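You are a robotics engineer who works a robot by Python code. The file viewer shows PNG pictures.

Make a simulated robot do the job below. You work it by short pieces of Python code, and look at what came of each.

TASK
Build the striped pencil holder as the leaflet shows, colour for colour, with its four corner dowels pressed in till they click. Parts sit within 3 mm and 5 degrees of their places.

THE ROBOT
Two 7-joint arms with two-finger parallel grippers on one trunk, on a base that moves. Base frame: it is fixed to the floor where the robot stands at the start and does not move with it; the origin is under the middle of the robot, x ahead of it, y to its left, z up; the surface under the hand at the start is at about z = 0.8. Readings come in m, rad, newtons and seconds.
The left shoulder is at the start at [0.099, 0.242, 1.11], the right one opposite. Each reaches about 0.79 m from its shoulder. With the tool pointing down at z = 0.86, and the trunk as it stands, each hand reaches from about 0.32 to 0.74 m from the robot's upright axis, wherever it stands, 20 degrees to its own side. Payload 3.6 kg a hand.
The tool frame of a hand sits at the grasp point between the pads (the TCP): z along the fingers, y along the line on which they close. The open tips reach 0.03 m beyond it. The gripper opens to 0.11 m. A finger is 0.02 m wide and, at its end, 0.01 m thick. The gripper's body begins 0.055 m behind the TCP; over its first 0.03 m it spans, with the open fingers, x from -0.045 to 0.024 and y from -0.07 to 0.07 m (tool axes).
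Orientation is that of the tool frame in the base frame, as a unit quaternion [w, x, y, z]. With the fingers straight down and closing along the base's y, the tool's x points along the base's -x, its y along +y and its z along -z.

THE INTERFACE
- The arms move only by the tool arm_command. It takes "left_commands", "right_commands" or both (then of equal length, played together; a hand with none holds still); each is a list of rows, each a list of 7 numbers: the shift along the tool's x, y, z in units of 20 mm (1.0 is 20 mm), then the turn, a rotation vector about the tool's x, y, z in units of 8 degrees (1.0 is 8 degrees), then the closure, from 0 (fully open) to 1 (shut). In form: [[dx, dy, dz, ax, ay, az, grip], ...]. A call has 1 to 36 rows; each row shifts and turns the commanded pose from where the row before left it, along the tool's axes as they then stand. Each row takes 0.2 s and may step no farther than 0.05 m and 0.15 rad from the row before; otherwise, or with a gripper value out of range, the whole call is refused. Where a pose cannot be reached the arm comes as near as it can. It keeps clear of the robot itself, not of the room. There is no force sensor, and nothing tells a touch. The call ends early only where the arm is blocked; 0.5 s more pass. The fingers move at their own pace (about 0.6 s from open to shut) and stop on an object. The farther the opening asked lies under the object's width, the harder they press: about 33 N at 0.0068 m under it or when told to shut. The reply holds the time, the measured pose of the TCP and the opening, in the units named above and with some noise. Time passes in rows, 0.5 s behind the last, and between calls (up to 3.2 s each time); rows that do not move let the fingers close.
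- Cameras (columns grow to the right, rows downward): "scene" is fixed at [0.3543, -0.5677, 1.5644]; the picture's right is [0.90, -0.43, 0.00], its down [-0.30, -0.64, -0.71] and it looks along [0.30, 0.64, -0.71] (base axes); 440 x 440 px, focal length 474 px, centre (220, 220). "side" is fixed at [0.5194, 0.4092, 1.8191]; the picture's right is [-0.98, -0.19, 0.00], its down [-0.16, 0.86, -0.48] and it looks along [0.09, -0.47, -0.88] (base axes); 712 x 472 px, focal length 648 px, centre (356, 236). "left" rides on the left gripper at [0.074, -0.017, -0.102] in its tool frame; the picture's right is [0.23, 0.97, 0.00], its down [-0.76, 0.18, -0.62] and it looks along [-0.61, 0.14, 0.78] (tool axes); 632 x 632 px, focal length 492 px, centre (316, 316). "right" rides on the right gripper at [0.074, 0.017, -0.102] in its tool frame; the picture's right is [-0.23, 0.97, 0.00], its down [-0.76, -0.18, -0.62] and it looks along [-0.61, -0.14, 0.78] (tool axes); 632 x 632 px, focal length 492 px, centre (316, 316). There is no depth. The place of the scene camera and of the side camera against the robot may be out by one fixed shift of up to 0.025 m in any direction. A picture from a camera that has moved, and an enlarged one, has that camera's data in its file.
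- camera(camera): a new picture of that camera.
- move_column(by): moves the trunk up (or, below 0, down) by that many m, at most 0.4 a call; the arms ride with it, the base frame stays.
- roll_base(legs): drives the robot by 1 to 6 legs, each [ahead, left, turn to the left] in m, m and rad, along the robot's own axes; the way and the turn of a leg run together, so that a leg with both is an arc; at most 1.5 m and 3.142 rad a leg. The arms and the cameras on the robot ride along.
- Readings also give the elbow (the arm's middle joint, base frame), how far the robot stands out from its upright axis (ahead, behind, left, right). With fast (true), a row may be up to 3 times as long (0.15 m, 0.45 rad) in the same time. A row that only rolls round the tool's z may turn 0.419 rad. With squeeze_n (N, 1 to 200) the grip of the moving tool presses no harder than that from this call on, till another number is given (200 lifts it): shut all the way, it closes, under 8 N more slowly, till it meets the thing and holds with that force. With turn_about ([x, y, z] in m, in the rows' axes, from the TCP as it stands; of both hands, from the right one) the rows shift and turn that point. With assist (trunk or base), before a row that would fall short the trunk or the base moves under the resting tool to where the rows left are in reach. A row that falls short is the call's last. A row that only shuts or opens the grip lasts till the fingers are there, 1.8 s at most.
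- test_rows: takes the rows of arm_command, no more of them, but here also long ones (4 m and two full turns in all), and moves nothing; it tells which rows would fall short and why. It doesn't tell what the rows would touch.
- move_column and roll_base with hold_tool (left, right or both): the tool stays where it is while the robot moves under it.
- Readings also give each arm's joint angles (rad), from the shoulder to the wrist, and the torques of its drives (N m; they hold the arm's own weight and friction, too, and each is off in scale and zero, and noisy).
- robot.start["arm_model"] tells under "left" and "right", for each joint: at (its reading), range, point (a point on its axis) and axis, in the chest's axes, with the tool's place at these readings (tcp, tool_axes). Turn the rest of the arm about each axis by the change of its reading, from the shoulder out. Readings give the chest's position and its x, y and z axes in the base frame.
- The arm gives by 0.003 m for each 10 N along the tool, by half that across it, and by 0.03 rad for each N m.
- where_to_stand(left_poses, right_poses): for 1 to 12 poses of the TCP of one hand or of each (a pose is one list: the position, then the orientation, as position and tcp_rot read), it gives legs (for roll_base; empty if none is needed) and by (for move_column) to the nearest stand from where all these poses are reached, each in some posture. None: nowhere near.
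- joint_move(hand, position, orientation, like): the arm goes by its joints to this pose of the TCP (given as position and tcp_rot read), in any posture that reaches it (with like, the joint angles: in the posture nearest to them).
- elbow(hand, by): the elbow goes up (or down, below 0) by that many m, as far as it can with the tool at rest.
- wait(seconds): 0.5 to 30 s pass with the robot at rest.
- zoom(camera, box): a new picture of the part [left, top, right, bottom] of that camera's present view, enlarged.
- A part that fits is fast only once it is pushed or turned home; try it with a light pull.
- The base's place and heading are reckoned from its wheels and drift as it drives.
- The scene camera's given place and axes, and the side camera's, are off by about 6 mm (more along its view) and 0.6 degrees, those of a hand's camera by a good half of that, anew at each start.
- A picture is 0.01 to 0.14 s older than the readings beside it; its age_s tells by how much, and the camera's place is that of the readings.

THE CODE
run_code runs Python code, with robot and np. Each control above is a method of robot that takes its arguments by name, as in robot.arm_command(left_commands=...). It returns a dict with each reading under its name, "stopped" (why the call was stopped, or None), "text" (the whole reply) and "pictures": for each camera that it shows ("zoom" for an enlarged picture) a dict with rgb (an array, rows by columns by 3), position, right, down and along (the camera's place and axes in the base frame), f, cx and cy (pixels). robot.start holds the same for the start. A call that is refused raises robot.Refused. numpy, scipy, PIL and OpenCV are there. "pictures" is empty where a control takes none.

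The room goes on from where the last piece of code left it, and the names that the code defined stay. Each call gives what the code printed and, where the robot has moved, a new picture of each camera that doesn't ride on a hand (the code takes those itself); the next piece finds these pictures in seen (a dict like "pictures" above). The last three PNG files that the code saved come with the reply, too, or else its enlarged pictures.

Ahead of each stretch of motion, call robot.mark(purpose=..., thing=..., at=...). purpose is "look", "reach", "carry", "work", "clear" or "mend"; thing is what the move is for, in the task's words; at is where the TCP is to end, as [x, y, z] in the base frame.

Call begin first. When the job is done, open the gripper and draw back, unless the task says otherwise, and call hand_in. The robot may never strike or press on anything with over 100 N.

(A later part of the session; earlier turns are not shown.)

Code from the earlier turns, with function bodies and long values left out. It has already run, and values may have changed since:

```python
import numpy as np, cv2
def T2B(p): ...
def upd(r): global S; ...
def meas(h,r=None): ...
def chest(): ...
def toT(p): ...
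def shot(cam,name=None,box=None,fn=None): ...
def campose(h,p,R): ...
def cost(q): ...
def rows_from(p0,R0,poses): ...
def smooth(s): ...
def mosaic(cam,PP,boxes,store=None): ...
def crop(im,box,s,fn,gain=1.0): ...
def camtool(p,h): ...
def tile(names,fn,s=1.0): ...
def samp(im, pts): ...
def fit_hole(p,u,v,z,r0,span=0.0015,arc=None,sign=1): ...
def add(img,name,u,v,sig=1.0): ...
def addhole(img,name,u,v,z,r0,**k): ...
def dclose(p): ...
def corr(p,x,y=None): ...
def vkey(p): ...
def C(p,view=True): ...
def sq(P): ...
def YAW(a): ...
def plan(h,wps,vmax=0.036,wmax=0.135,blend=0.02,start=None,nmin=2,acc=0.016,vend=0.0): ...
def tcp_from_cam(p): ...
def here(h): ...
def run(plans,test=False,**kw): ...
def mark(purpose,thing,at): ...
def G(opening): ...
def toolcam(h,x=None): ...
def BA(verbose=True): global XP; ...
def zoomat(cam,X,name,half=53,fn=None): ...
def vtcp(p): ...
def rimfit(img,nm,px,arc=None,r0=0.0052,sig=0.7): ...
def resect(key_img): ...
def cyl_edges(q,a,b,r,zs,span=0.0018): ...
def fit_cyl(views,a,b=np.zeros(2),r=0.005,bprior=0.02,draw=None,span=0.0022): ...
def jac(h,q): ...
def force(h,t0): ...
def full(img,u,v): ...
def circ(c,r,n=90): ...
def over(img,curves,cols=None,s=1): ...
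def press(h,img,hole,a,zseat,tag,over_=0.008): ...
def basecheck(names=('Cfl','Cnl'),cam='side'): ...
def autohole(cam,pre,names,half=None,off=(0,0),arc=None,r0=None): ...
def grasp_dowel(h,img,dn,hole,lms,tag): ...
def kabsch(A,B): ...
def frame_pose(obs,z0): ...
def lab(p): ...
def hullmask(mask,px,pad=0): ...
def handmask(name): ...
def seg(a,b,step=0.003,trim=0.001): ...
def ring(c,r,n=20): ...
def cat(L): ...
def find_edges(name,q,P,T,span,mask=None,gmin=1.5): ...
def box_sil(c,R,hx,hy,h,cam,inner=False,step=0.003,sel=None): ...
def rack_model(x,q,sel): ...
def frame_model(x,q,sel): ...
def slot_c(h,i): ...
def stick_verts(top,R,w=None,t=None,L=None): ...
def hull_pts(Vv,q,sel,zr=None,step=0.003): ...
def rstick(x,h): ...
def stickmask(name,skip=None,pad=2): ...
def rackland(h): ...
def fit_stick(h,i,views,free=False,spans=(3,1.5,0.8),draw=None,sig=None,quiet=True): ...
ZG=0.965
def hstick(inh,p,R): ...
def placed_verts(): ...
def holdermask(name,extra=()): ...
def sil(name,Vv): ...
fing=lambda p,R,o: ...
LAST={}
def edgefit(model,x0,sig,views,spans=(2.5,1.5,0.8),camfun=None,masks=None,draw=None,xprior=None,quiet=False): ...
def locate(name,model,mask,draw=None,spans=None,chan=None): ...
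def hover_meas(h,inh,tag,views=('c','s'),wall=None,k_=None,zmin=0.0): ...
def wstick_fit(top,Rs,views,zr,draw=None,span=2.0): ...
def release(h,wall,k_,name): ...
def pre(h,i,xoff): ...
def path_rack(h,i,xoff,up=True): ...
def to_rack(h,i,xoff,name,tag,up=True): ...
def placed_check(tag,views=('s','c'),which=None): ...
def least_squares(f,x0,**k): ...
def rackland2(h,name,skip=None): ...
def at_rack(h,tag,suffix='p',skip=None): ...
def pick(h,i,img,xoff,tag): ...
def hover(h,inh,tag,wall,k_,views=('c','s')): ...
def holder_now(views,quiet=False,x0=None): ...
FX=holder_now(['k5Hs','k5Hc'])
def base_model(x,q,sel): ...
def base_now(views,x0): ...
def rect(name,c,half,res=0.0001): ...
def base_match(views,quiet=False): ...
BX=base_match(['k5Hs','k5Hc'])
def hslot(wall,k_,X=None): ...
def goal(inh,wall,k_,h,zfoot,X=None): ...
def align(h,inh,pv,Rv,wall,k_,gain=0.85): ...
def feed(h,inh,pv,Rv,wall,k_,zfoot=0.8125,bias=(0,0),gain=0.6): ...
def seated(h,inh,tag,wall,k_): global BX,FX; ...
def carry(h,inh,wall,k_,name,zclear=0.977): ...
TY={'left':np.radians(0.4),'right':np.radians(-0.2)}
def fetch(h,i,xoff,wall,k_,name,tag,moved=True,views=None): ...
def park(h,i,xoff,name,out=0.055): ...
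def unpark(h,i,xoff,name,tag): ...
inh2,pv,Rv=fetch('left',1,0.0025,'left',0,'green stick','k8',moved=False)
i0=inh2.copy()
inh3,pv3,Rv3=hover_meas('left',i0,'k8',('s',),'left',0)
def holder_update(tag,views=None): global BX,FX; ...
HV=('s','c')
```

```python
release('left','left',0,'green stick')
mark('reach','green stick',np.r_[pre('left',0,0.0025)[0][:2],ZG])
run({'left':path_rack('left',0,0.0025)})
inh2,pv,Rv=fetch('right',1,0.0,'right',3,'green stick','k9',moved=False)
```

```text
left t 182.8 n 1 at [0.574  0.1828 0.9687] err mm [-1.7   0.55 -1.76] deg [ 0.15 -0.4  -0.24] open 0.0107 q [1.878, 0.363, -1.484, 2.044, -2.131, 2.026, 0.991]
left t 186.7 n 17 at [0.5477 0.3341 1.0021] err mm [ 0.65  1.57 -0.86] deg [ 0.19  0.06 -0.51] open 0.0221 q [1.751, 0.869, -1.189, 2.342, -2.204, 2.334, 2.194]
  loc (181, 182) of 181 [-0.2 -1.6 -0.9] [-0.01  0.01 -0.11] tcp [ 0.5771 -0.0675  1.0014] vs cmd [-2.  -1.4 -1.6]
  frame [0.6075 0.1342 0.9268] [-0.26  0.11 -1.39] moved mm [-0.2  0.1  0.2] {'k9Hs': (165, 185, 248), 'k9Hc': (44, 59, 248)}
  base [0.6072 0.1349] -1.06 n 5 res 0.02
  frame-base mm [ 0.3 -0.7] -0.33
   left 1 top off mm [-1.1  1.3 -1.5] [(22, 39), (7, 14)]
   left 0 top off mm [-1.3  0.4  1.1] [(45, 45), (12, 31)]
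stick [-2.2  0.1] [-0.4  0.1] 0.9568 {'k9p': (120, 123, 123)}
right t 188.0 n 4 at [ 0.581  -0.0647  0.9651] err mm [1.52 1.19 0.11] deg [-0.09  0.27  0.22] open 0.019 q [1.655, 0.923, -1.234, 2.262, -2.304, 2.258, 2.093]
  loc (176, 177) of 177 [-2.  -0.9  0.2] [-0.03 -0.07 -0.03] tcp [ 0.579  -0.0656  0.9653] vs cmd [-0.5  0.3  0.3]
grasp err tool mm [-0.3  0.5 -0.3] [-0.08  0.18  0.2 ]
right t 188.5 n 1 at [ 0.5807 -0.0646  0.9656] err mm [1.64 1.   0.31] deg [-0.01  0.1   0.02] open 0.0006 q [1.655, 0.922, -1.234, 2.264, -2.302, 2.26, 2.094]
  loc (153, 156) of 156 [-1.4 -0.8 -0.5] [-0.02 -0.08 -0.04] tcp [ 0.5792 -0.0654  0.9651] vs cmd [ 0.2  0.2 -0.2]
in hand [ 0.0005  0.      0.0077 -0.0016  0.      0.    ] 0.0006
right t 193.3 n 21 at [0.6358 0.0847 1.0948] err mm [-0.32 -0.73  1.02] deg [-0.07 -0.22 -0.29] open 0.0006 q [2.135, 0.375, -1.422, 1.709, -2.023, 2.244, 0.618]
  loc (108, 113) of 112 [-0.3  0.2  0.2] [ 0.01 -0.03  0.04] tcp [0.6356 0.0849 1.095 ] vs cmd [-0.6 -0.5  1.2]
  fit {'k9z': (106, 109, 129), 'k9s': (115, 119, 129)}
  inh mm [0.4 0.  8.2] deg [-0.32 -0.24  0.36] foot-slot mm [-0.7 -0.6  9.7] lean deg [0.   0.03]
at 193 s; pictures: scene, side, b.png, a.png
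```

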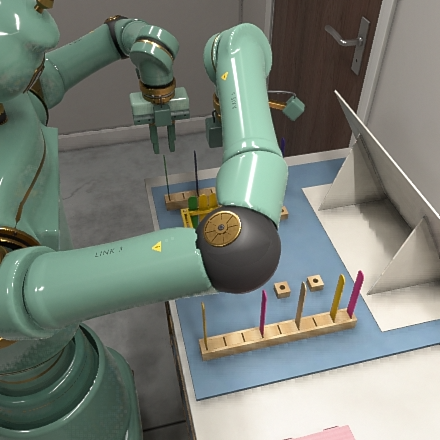

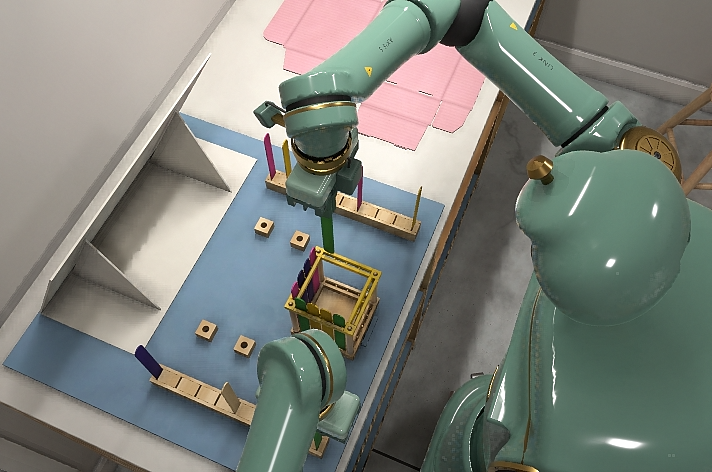

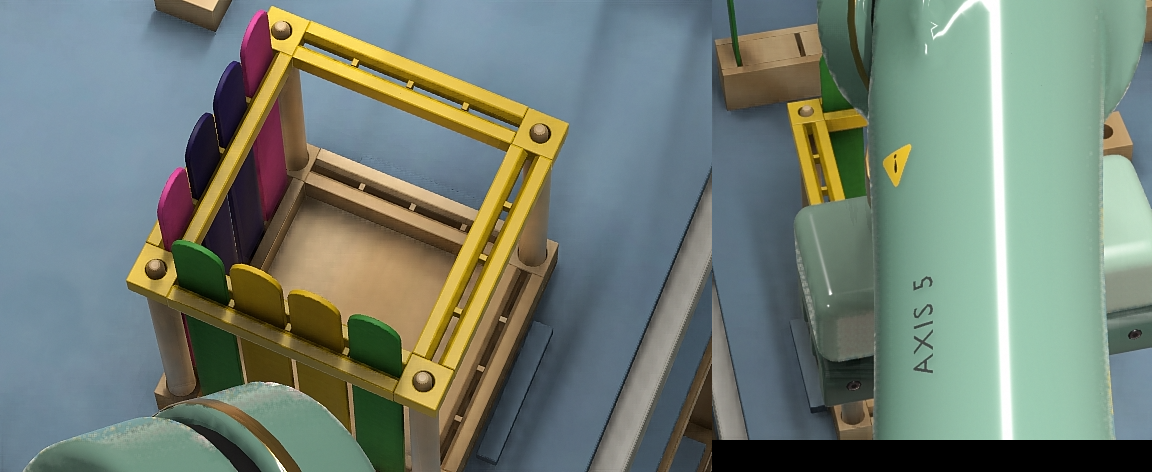

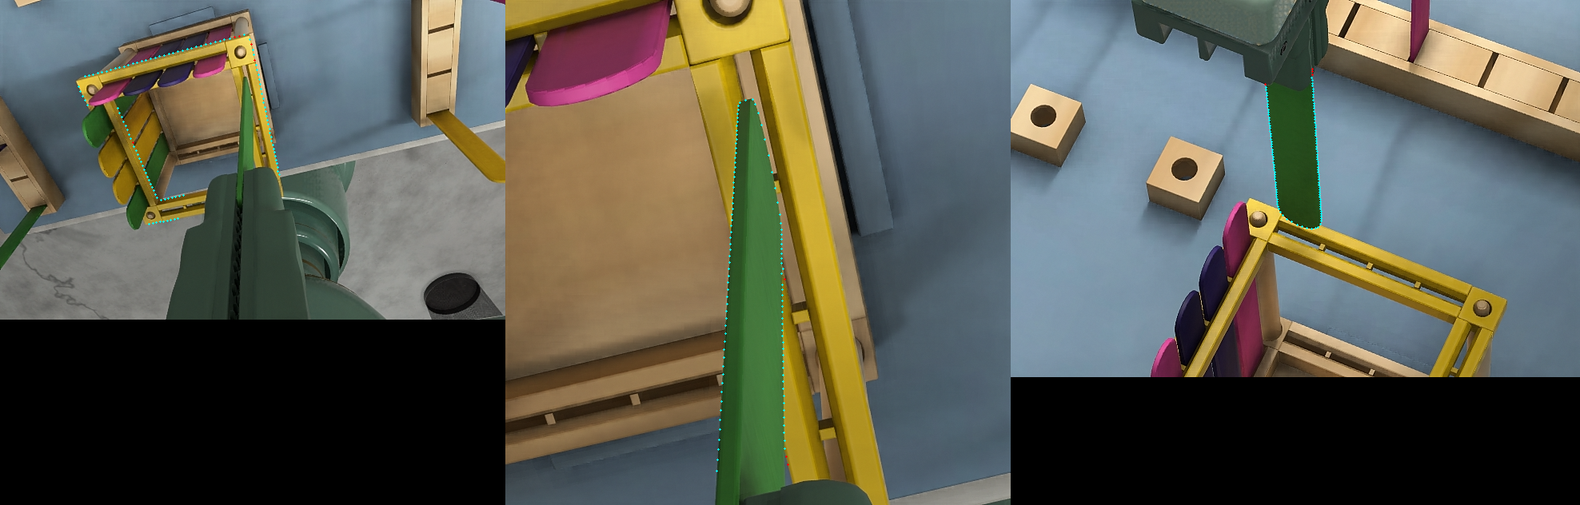

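```python
feed('right',inh2,pv,Rv,'right',3,zfoot=0.8122,bias=(0.0004,0),gain=0.7)
HV=('s',)
e=seated('right',inh2,'k9','right',3)
```

```text
right t 196.2 n 13 at [0.6392 0.086  0.9723] err mm [ 2.76 -0.15  1.27] deg [-0.08  0.16  0.21] open 0.0006 q [1.876, 0.407, -1.496, 1.852, -2.154, 2.035, 0.787]
  F [-3.6 -0.9 -0.9] b [ 0.2 -0.2  0.4]
  frame [0.6084 0.1346 0.9269] [-0.25 -0.05 -0.88] moved mm [0.8 0.4 0.1] {'k9eHs': (128, 161, 248)}
  base [0.6072 0.1348] -1.01 n 5 res 0.02
  frame-base mm [ 1.1 -0.2] 0.13
  loc (71, 77) of 76 [-1.3  0.4 -1. ] [ 0.01  0.   -0.05] tcp [0.638  0.0864 0.9713] vs cmd [1.5 0.2 0.2]
  foot mm (xy vs base slot, z vs floor) [ 1.3 -0.1  0.5] lean [0.14 0.06]
at 196 s; pictures: scene, side, a.png
```

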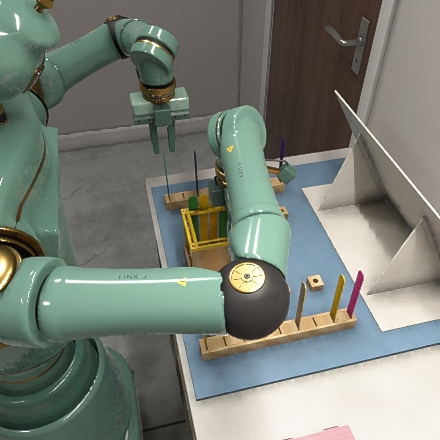

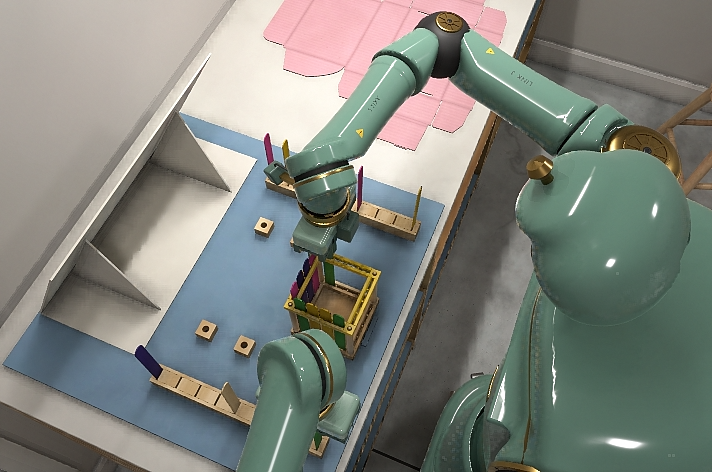

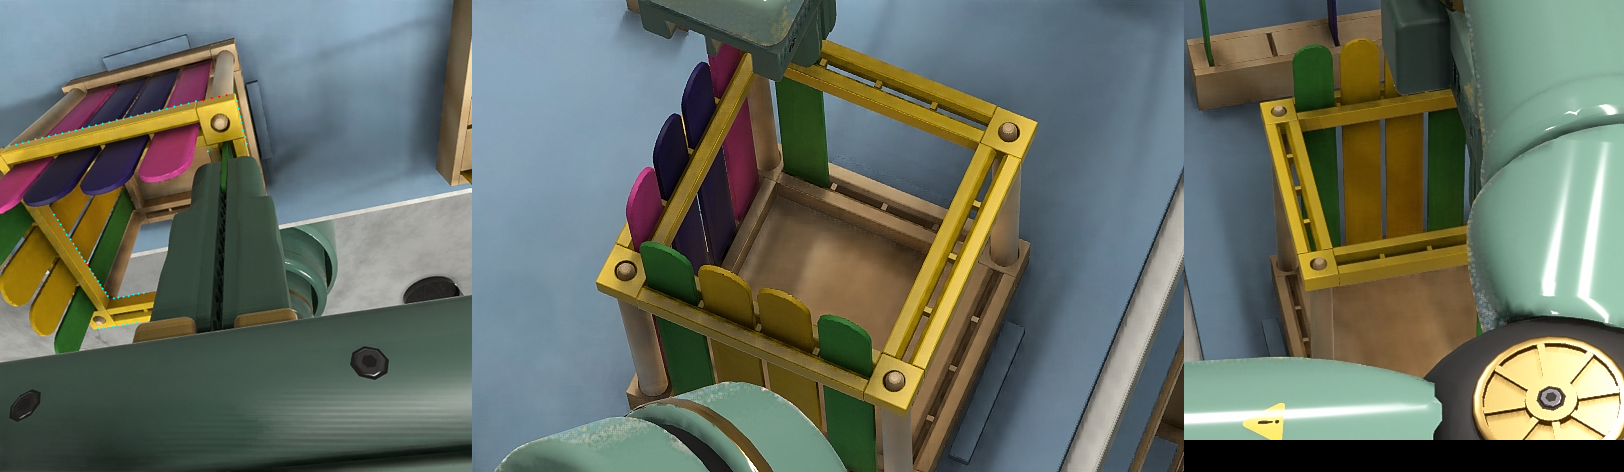

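```python
release('right','right',3,'green stick')
inh2,pv,Rv=fetch('right',7,0.0025,'right',2,'yellow stick','k10',moved=True)
```

```text
right t 196.8 n 1 at [0.6389 0.086  0.9697] err mm [ 2.44 -0.12 -1.41] deg [0.01 0.2  0.27] open 0.0107 q [1.874, 0.407, -1.496, 1.854, -2.154, 2.035, 0.791]
right t 200.7 n 17 at [ 0.7863 -0.0638  1.0034] err mm [2.91 0.64 0.45] deg [0.21 0.33 0.21] open 0.0219 q [1.873, 0.538, -1.429, 1.265, -2.332, 2.204, 1.525]
  loc (169, 171) of 168 [-0.2 -1.8 -1.3] [-0.01 -0.05 -0.  ] tcp [ 0.7861 -0.0656  1.0021] vs cmd [ 2.7 -1.2 -0.9]
  frame [0.6083 0.1346 0.9269] [-0.23  0.03 -0.88] moved mm [-0. -0.  0.] {'k10Hs': (155, 174, 248)}
  base [0.6072 0.1348] -0.99 n 5 res 0.03
  frame-base mm [ 1.1 -0.2] 0.11
   left 0 top off mm [-1.1  0.   0.1] [(43, 43), (38, 43)]
   right 3 top off mm [ 0.4 -0.   0.3] [(25, 29), (39, 43)]
stick [-2.2 -0. ] [-0.4  0.2] 0.9568 {'k10p': (120, 123, 123)}
right t 201.8 n 4 at [ 0.785  -0.0632  0.9652] err mm [1.22 1.35 0.18] deg [ 0.16 -0.2   0.23] open 0.0187 q [1.785, 0.557, -1.41, 1.314, -2.349, 2.128, 1.59]
  loc (156, 157) of 155 [-0.4 -2.   0.8] [ 0.01  0.03 -0.04] tcp [ 0.7846 -0.0651  0.966 ] vs cmd [ 0.8 -0.6  1. ]
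grasp err tool mm [ 0.6 -0.8 -1. ] [ 0.15 -0.21  0.28]
right t 202.6 n 2 at [ 0.7847 -0.0639  0.9643] err mm [ 0.84  0.82 -1.66] deg [-0.03  0.1  -0.06] open 0.0009 q [1.785, 0.557, -1.41, 1.316, -2.349, 2.129, 1.592]
  loc (133, 137) of 135 [-1.1 -1.4 -0.3] [-0.    0.01 -0.01] tcp [ 0.7837 -0.0653  0.964 ] vs cmd [-0.2 -0.6 -1.9]
in hand [ 0.0018  0.      0.0066 -0.      0.      0.    ] 0.0009
right t 207.5 n 22 at [0.6171 0.0883 1.0912] err mm [ 1.17  1.87 -1.54] deg [-0.1  -0.01 -0.29] open 0.0009 q [2.119, 0.377, -1.4, 1.775, -2.011, 2.241, 0.682]
  loc (134, 138) of 132 [0.2 0.4 0.8] [ 0.03 -0.01 -0.01] tcp [0.6174 0.0887 1.092 ] vs cmd [ 1.4  2.3 -0.7]
  fit {'k10z': (97, 109, 127), 'k10s': (109, 112, 127)}
  inh mm [ 1.3 -0.1  7.7] deg [ 0.42 -0.2   0.41] foot-slot mm [2.2 2.  7. ] lean deg [-0.46  0.1 ]
at 207 s; pictures: scene, side, b.png, a.png
```

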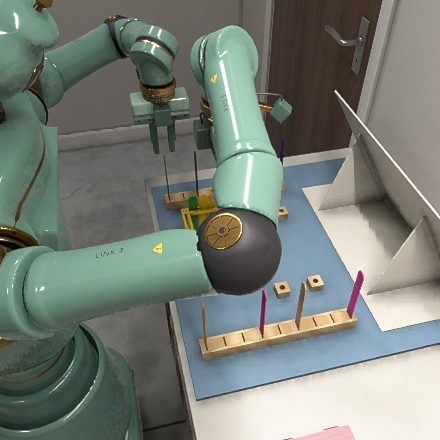

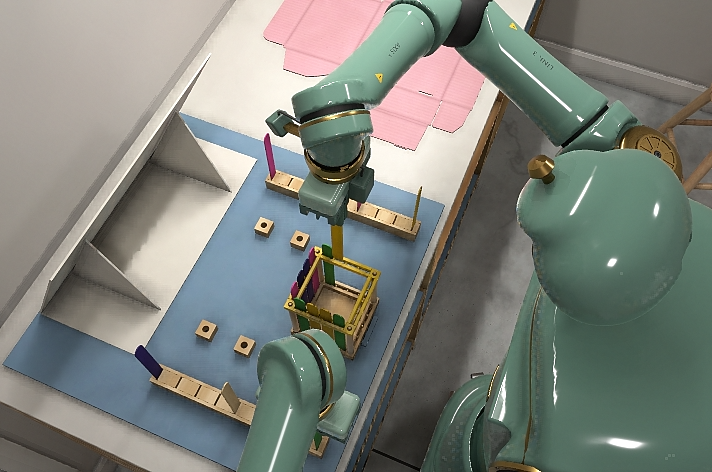

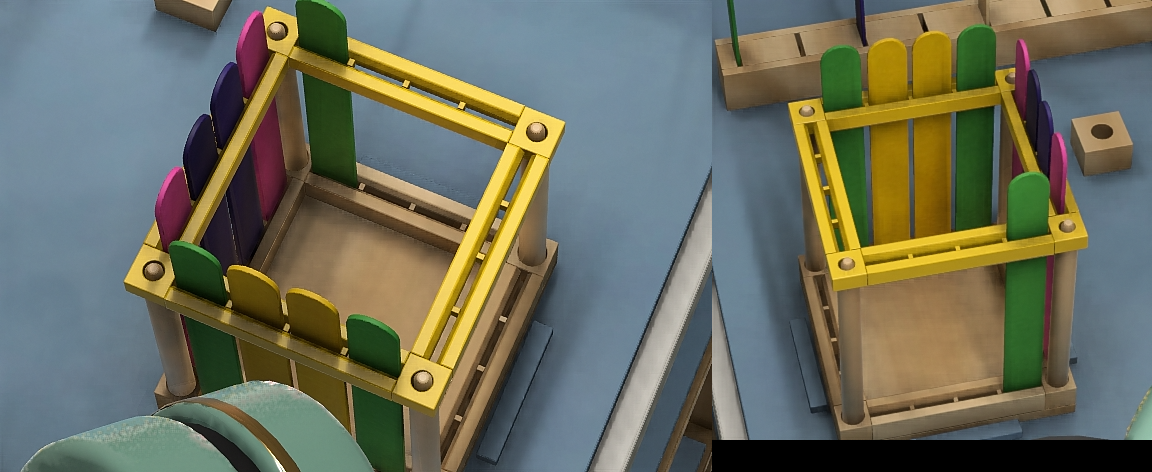

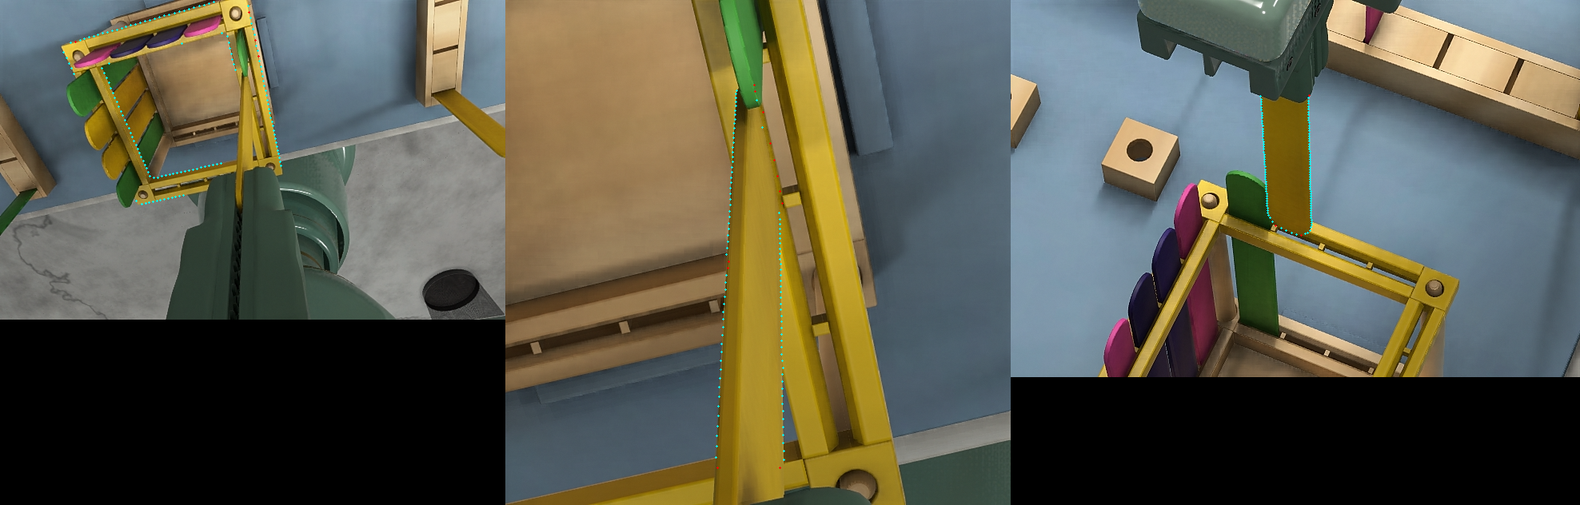

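```python
feed('right',inh2,pv,Rv,'right',2,zfoot=0.8122,bias=(-0.0002,0),gain=0.8)
e=seated('right',inh2,'k10','right',2)
```

```text
right t 210.4 n 13 at [0.6139 0.0876 0.9704] err mm [-1.39  0.63  0.28] deg [-0.01 -0.2   0.25] open 0.0009 q [1.854, 0.417, -1.468, 1.936, -2.166, 2.061, 0.843]
  F [-5.1 -2.9 -0.9] b [ 0.1  0.5 -0.1]
  frame [0.6069 0.1348 0.9267] [-0.2   0.14 -1.52] moved mm [-1.4  0.2 -0.2] {'k10eHs': (146, 167, 248)}
  base [0.6068 0.1347] -1.24 n 4 res 0.02
  frame-base mm [0.1 0. ] -0.28
  loc (77, 95) of 95 [ 0.6 -1.   0. ] [-0.05  0.01  0.02] tcp [0.6145 0.0866 0.9704] vs cmd [-0.8 -0.4  0.3]
  foot mm (xy vs base slot, z vs floor) [0.3 0.1 0.1] lean [-0.15  0.02]
at 210 s; pictures: scene, side, a.png
```

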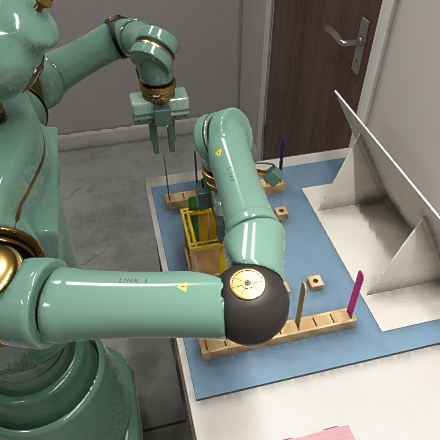

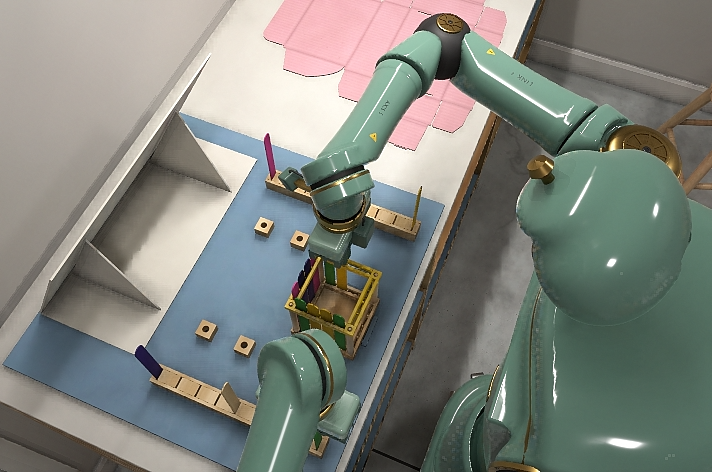

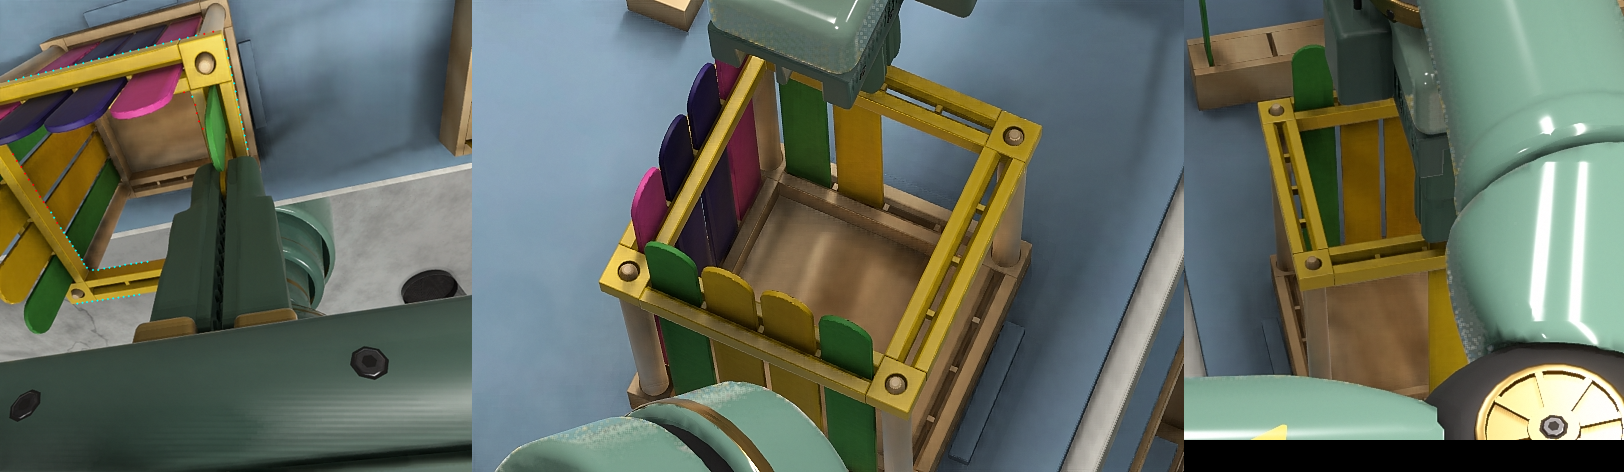

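```python
release('right','right',2,'yellow stick')
inh2,pv,Rv=fetch('right',0,0.0025,'right',1,'yellow stick','k11',moved=True)
```

```text
right t 211.1 n 1 at [0.6151 0.0865 0.9693] err mm [-0.2  -0.49 -0.77] deg [-0.12 -0.2   0.23] open 0.0108 q [1.85, 0.415, -1.47, 1.937, -2.168, 2.058, 0.846]
right t 214.8 n 17 at [ 0.5439 -0.0635  1.0023] err mm [-1.19 -0.14 -0.71] deg [ 0.19 -0.25  0.33] open 0.0217 q [1.709, 0.935, -1.124, 2.374, -2.224, 2.374, 2.14]
  loc (142, 143) of 143 [-2.2 -1.6 -0.5] [ 0.02 -0.01  0.04] tcp [ 0.5417 -0.0651  1.0018] vs cmd [-3.4 -1.8 -1.2]
  frame [0.6069 0.1349 0.9267] [-0.19  0.09 -1.49] moved mm [-0.   0.1 -0. ] {'k11Hs': (141, 168, 248)}
  base [0.6068 0.1347] -1.27 n 5 res 0.02
  frame-base mm [0.1 0.2] -0.21
   right 3 top off mm [ 1.3 -0.5  0.3] [(23, 28), (24, 24)]
   right 2 top off mm [-0.4  1.3  3.6] [(49, 49), (8, 20)]
stick [-2.4 -0.3] [-0.5 -0.3] 0.9568 {'k11p': (118, 123, 123)}
right t 215.9 n 4 at [ 0.5464 -0.0631  0.9634] err mm [ 0.94  0.63 -1.61] deg [-0.27  0.46 -0.25] open 0.0188 q [1.611, 0.944, -1.173, 2.391, -2.297, 2.302, 2.178]
  loc (129, 131) of 131 [-2.4 -1.1  0.4] [-0.01 -0.01 -0.01] tcp [ 0.544  -0.0642  0.9637] vs cmd [-1.5 -0.5 -1.3]
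grasp err tool mm [0.5 1.5 1.3] [-0.27  0.44 -0.24]
right t 216.7 n 2 at [ 0.5472 -0.0632  0.9644] err mm [1.9  0.64 0.65] deg [-0.11 -0.37 -0.03] open 0.001 q [1.616, 0.941, -1.175, 2.388, -2.302, 2.304, 2.178]
  loc (112, 112) of 113 [-1.9 -0.5 -0.5] [-0.01  0.   -0.06] tcp [ 0.5453 -0.0638  0.9639] vs cmd [-0.   0.1  0.1]
in hand [ 0.0024  0.      0.0065 -0.0071  0.      0.    ] 0.001
right t 221.0 n 21 at [0.5958 0.0872 1.0939] err mm [2.67 0.05 1.33] deg [ 0.32  0.09 -0.07] open 0.001 q [2.133, 0.391, -1.37, 1.852, -1.976, 2.238, 0.761]
  loc (140, 142) of 138 [0.1 0.6 0.6] [ 0.01 -0.04  0.02] tcp [0.5959 0.0878 1.0945] vs cmd [2.8 0.7 1.9]
  fit {'k11z': (94, 110, 127), 'k11s': (106, 116, 127)}
  inh mm [2.4 0.  6.6] deg [-0.64 -0.25  0.36] foot-slot mm [ 1.9  1.7 10.9] lean deg [ 0.31 -0.39]
at 221 s; pictures: scene, side, b.png, a.png
```

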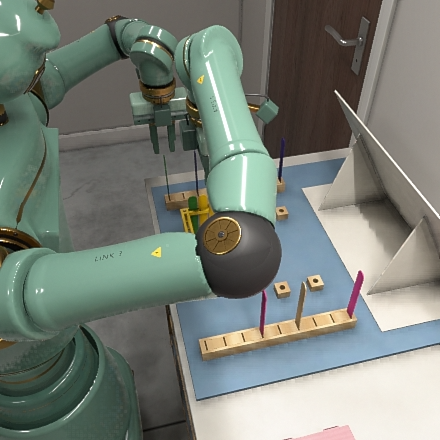

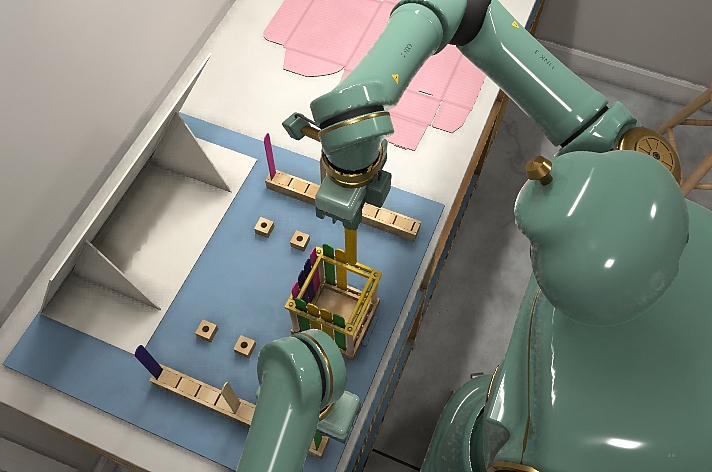

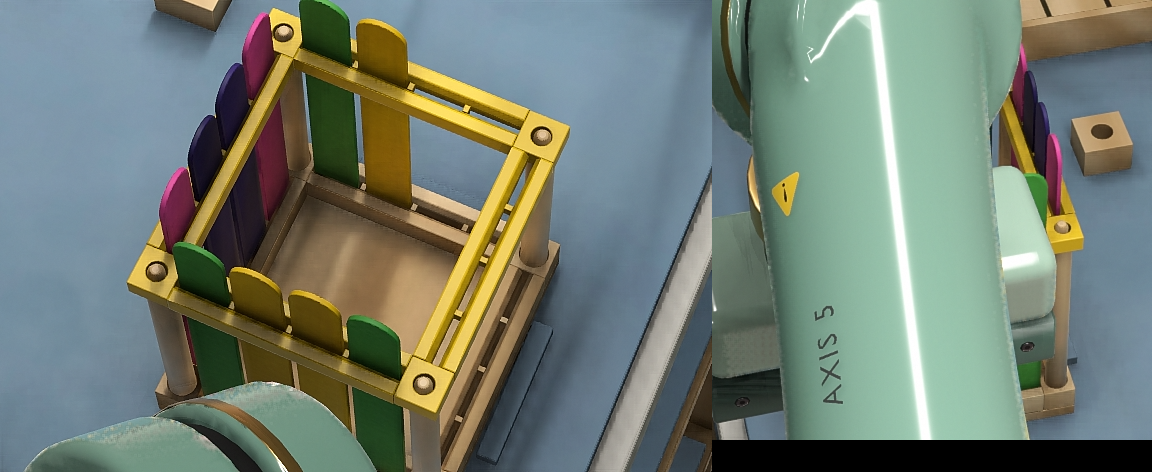

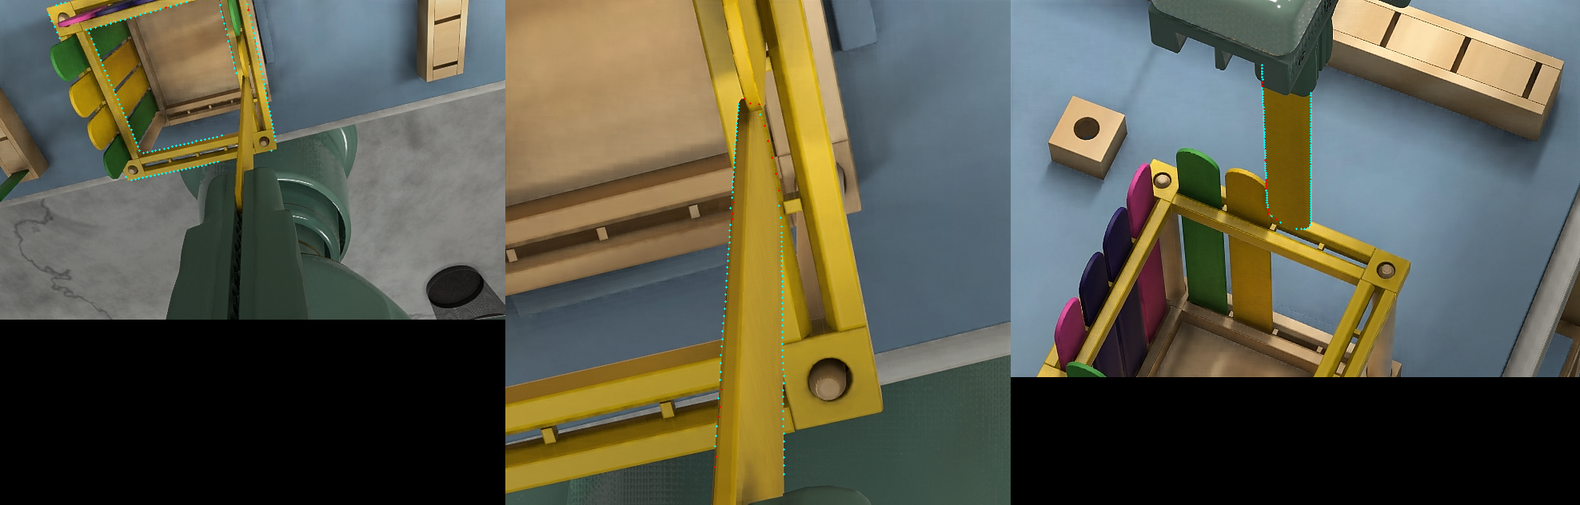

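```python
feed('right',inh2,pv,Rv,'right',1,zfoot=0.8122,bias=(0.0,0),gain=0.78)
e=seated('right',inh2,'k11','right',1)
```

```text
right t 224.1 n 13 at [0.592  0.0867 0.9706] err mm [-1.87 -0.4   1.14] deg [-0.13  0.03  0.38] open 0.001 q [1.838, 0.422, -1.459, 2.021, -2.183, 2.068, 0.923]
  F [-5.8  0.9  2.1] b [0.6 0.1 0.4]
  frame [0.6061 0.1341 0.9267] [-0.17  0.14 -1.22] moved mm [-0.8 -0.8 -0. ] {'k11eHs': (127, 150, 248)}
  base [0.6064 0.1341] -1.04 n 3 res 0.01
  frame-base mm [-0.3 -0. ] -0.18
  loc (83, 94) of 93 [ 1.  -0.2 -0.5] [-0.05  0.04 -0.  ] tcp [0.593  0.0865 0.9701] vs cmd [-0.8 -0.6  0.6]
  foot mm (xy vs base slot, z vs floor) [-0.2 -0.2  0.9] lean [0.09 0.15]
at 224 s; pictures: scene, side, a.png
```

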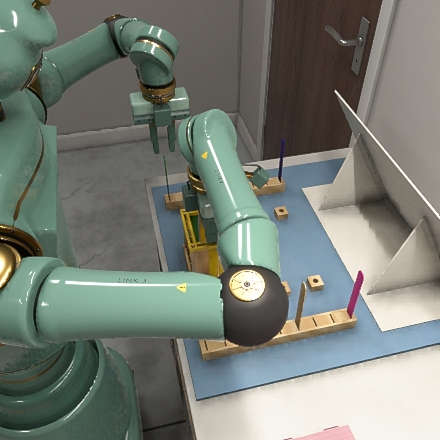

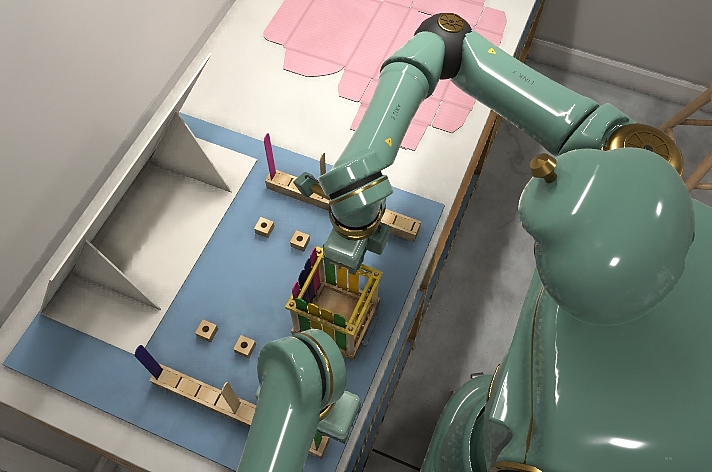

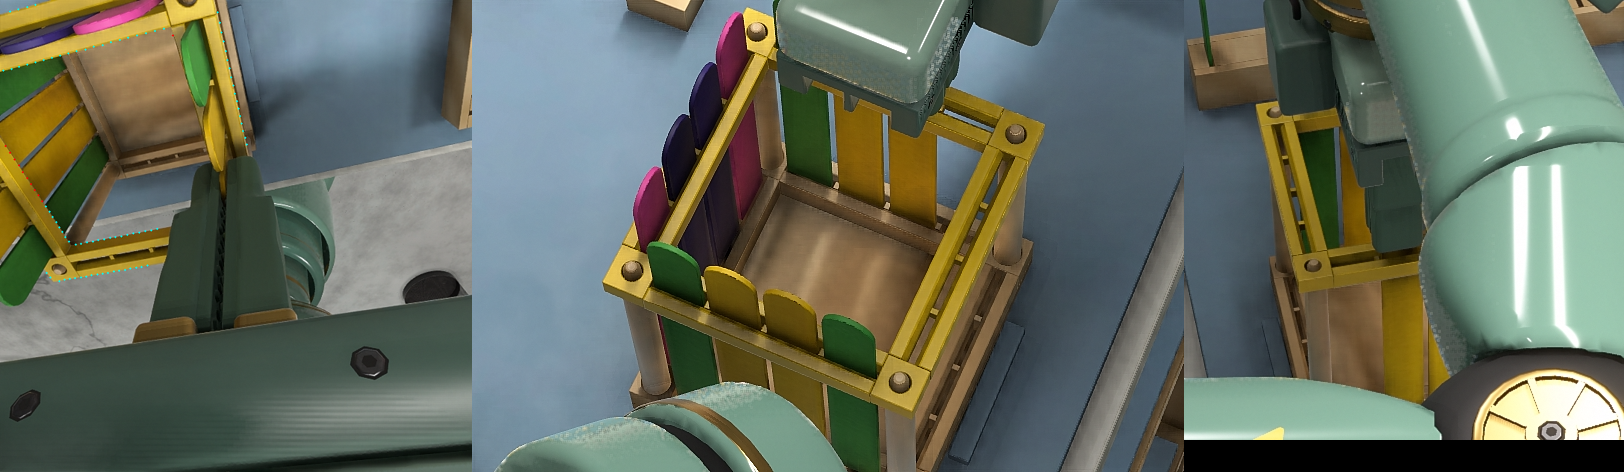

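```python
release('right','right',1,'yellow stick')
mark('reach','pink stick',np.r_[pre('right',8,0.0)[0][:2],ZG])
run({'right':path_rack('right',8,0.0)})
HV=('s','c')
holder_update('k12a');placed_check('k12a')
tile(['k12aHs','k12aHc'],'b.png')
```

```text
right t 224.6 n 1 at [0.5921 0.0854 0.9696] err mm [-1.79 -1.65  0.11] deg [-0.28  0.04  0.44] open 0.0107 q [1.836, 0.424, -1.459, 2.025, -2.185, 2.066, 0.925]
right t 228.3 n 17 at [ 0.818 -0.068  1.002] err mm [ 0.56 -0.88 -0.99] deg [-0.18  0.18  0.12] open 0.0219 q [1.897, 0.443, -1.484, 1.047, -2.306, 2.159, 1.429]
  frame [0.6061 0.1341 0.9267] [-0.16  0.1  -1.19] moved mm [0. 0. 0.] {'k12aHs': (150, 162, 248), 'k12aHc': (101, 102, 248)}
  base [0.6064 0.134 ] -1.05 n 4 res 0.05
  frame-base mm [-0.3  0.1] -0.14
   back 3 top off mm [0.2 0.3 0.3] [(31, 43), (33, 43)]
   back 2 top off mm [ 0.2 -0.1  0.2] [(42, 43), (34, 40)]
   back 1 top off mm [ 0.3 -0.3  0.2] [(41, 43), (33, 43)]
   back 0 top off mm [ 0.2 -0.4  0.2] [(40, 43), (43, 43)]
   left 3 top off mm [ 0.6 -0.2  0.1] [(37, 43), (43, 43)]
   left 2 top off mm [0.6 0.  0.1] [(42, 43), (43, 43)]
   left 1 top off mm [ 0.2 -0.4  0.2] [(40, 43), (39, 43)]
   left 0 top off mm [-0.2 -0.1  0.2] [(43, 43), (38, 43)]
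   right 3 top off mm [ 1.2 -0.3  0.4] [(25, 27), (38, 43)]
   right 2 top off mm [ 0.5 -0.1  0.2] [(43, 43), (43, 43)]
   right 1 top off mm [ 0.1 -0.   0.2] [(34, 43), (43, 43)]
at 228 s; pictures: scene, side, b.png
```

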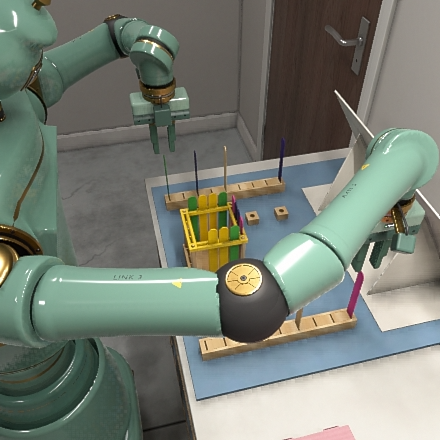

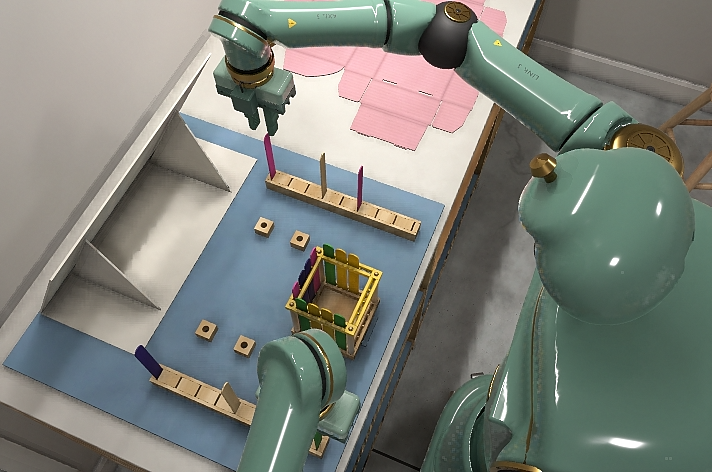

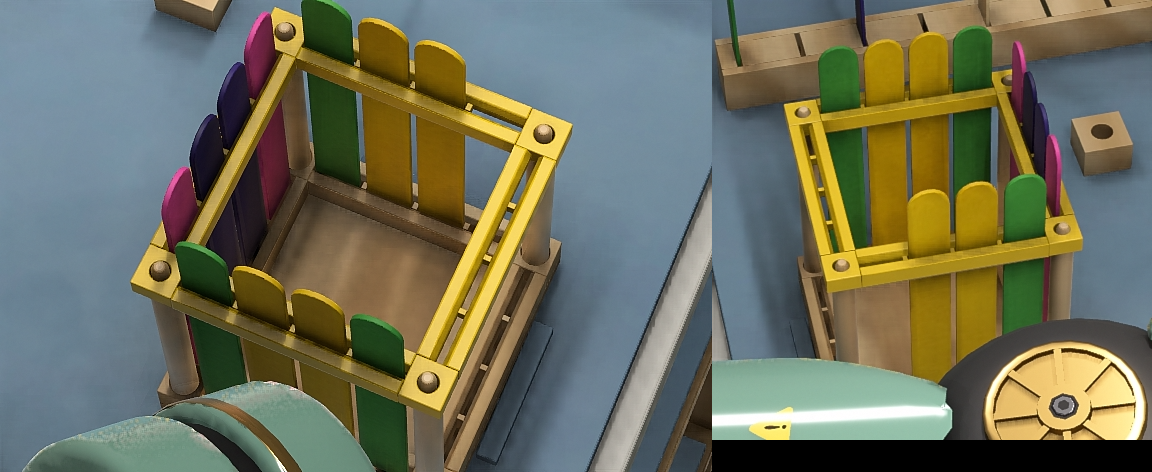

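```python
carry.__defaults__=(0.982,)
inh2,pv,Rv=fetch('left',0,0.0025,'right',0,'green stick','k12',moved=False)
carry.__defaults__=(0.977,)
```

```text
loc (133, 152) of 152 [-0.1  1.6  0.6] [ 0.   -0.02  0.02] tcp [0.5479 0.3357 1.0028] vs cmd [ 0.8  3.1 -0.2]
  frame [0.6061 0.1341 0.9267] [-0.15  0.1  -1.19] moved mm [0. 0. 0.] {'k12Hs': (150, 162, 248), 'k12Hc': (100, 101, 248)}
  base [0.6064 0.134 ] -1.05 n 4 res 0.05
  frame-base mm [-0.2  0.1] -0.14
   right 2 top off mm [ 0.5 -0.1  0.2] [(43, 43), (43, 43)]
   right 1 top off mm [ 0.1 -0.   0.2] [(34, 43), (43, 43)]
stick [-2.2  0.4] [-0.4 -0.1] 0.9568 {'k12p': (118, 123, 123)}
left t 229.7 n 4 at [0.5477 0.3317 0.9638] err mm [ 0.23 -1.21 -1.16] deg [-0.01 -0.4   0.61] open 0.0187 q [1.639, 0.878, -1.234, 2.375, -2.293, 2.25, 2.258]
  loc (112, 133) of 129 [0.3 1.1 0.5] [-0.01 -0.02  0.07] tcp [0.548  0.3328 0.9643] vs cmd [ 0.6 -0.1 -0.7]
grasp err tool mm [-0.1  0.6  0.7] [-0.01 -0.43  0.54]
left t 230.3 n 1 at [0.5477 0.3331 0.9645] err mm [-0.29  0.31  0.22] deg [0.07 0.38 0.16] open 0.0008 q [1.639, 0.878, -1.232, 2.374, -2.29, 2.251, 2.257]
  loc (100, 112) of 109 [-0.2  0.3  1.2] [-0.01 -0.08  0.15] tcp [0.5475 0.3335 0.9658] vs cmd [-0.5  0.7  1.5]
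in hand [ 0.0019  0.      0.0084 -0.005   0.      0.    ] 0.0008
left t 235.2 n 22 at [0.5716 0.0851 1.0949] err mm [-1.26 -1.55  0.42] deg [-0.1  -0.22  0.05] open 0.0007 q [2.169, 0.031, -1.374, 1.616, -1.963, 2.189, 0.869]
  loc (92, 99) of 97 [ 1.4 -0.3  0.6] [ 0.01  0.01 -0.02] tcp [0.573  0.0848 1.0955] vs cmd [ 0.1 -1.9  1. ]
  fit {'k12z': (101, 111, 129), 'k12c': (73, 125, 129), 'k12s': (55, 118, 129)}
  inh mm [ 2.  -0.6  8.3] deg [-0.1   0.38  0.31] foot-slot mm [ 1.3 -1.5 10.1] lean deg [-0.41  0.08]
at 235 s; pictures: scene, side, b.png, a.png
```

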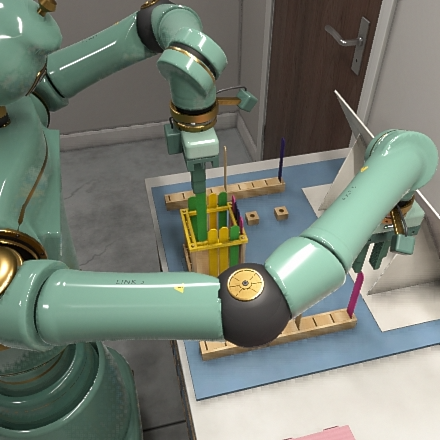

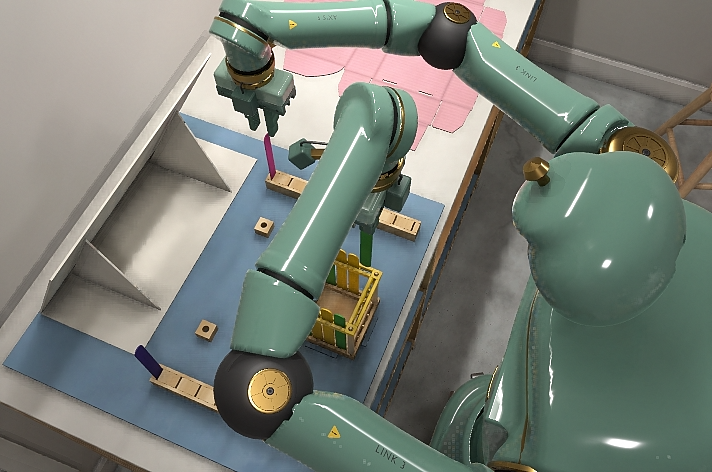

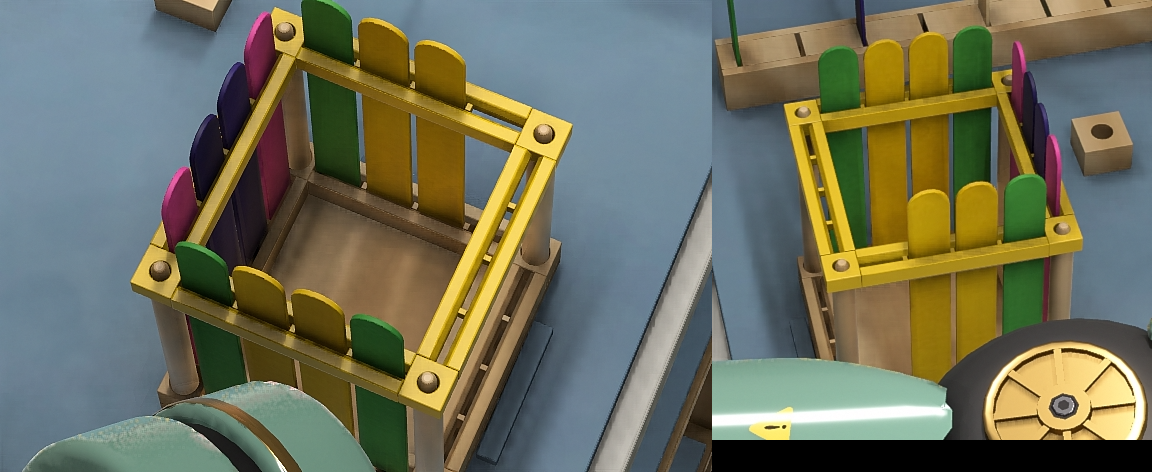

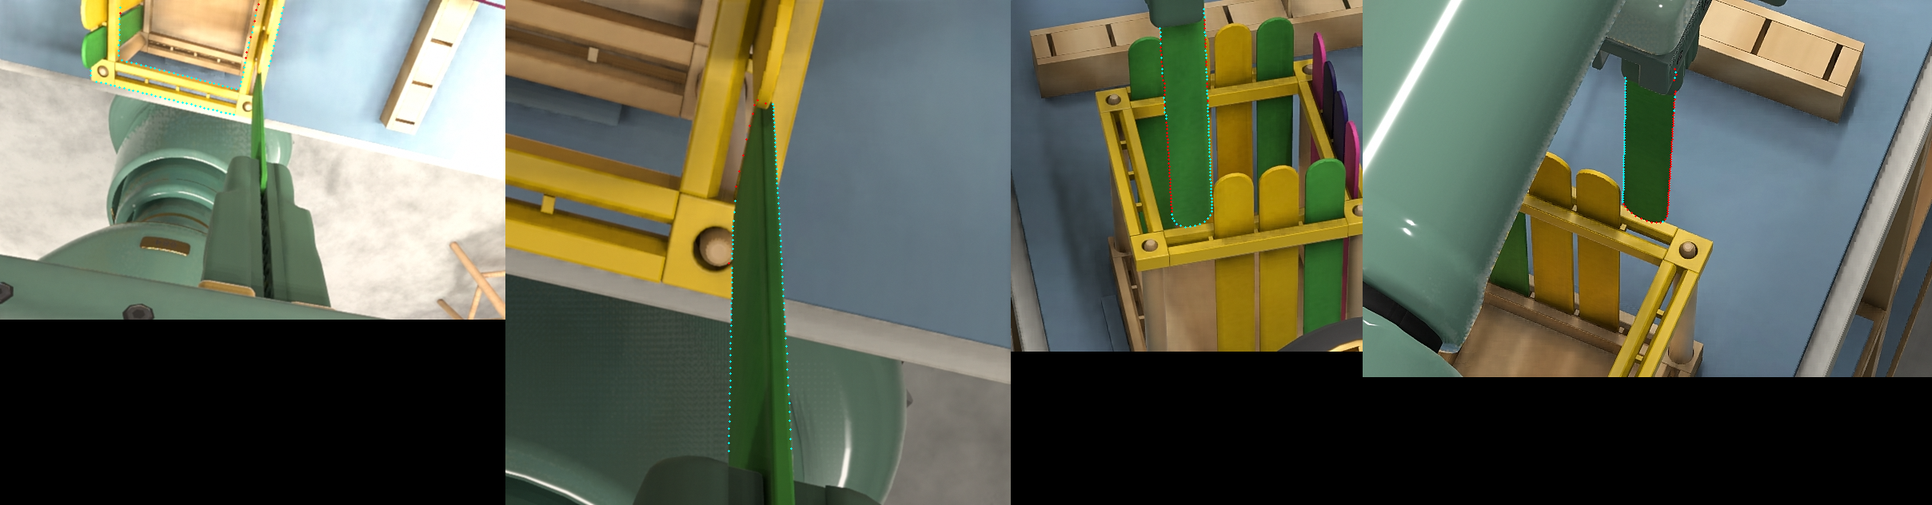

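```python
i0=np.array([0.0019,0,0.0084,-0.005,TY['left'],0])
holder_update('k12b')
inh3,pv3,Rv3=hover('left',i0,'k12b','right',0,views=('c','s'))
tile(LAST['ims'][1:],'b.png',1.5)
```

```text
frame [0.6061 0.1341 0.9268] [-0.12  0.03 -1.16] moved mm [-0.  0.  0.] {'k12bHs': (107, 112, 248), 'k12bHc': (99, 102, 248)}
  base [0.6064 0.1341] -0.97 n 5 res 0.05
  frame-base mm [-0.2  0. ] -0.2
  loc (90, 98) of 98 [ 1.4 -0.3  0.6] [ 0.01  0.01 -0.03] tcp [0.573  0.0848 1.0955] vs cmd [ 0.2 -1.9  1.1]
  fit {'k12bz': (101, 111, 129), 'k12bc': (78, 125, 129), 'k12bs': (54, 118, 129)}
  inh mm [ 2.  -0.6  8.4] deg [-0.12  0.39  0.29] foot-slot mm [ 1.3 -1.5 10.1] lean deg [-0.4   0.08]
at 235 s; pictures: a.png, b.png
```

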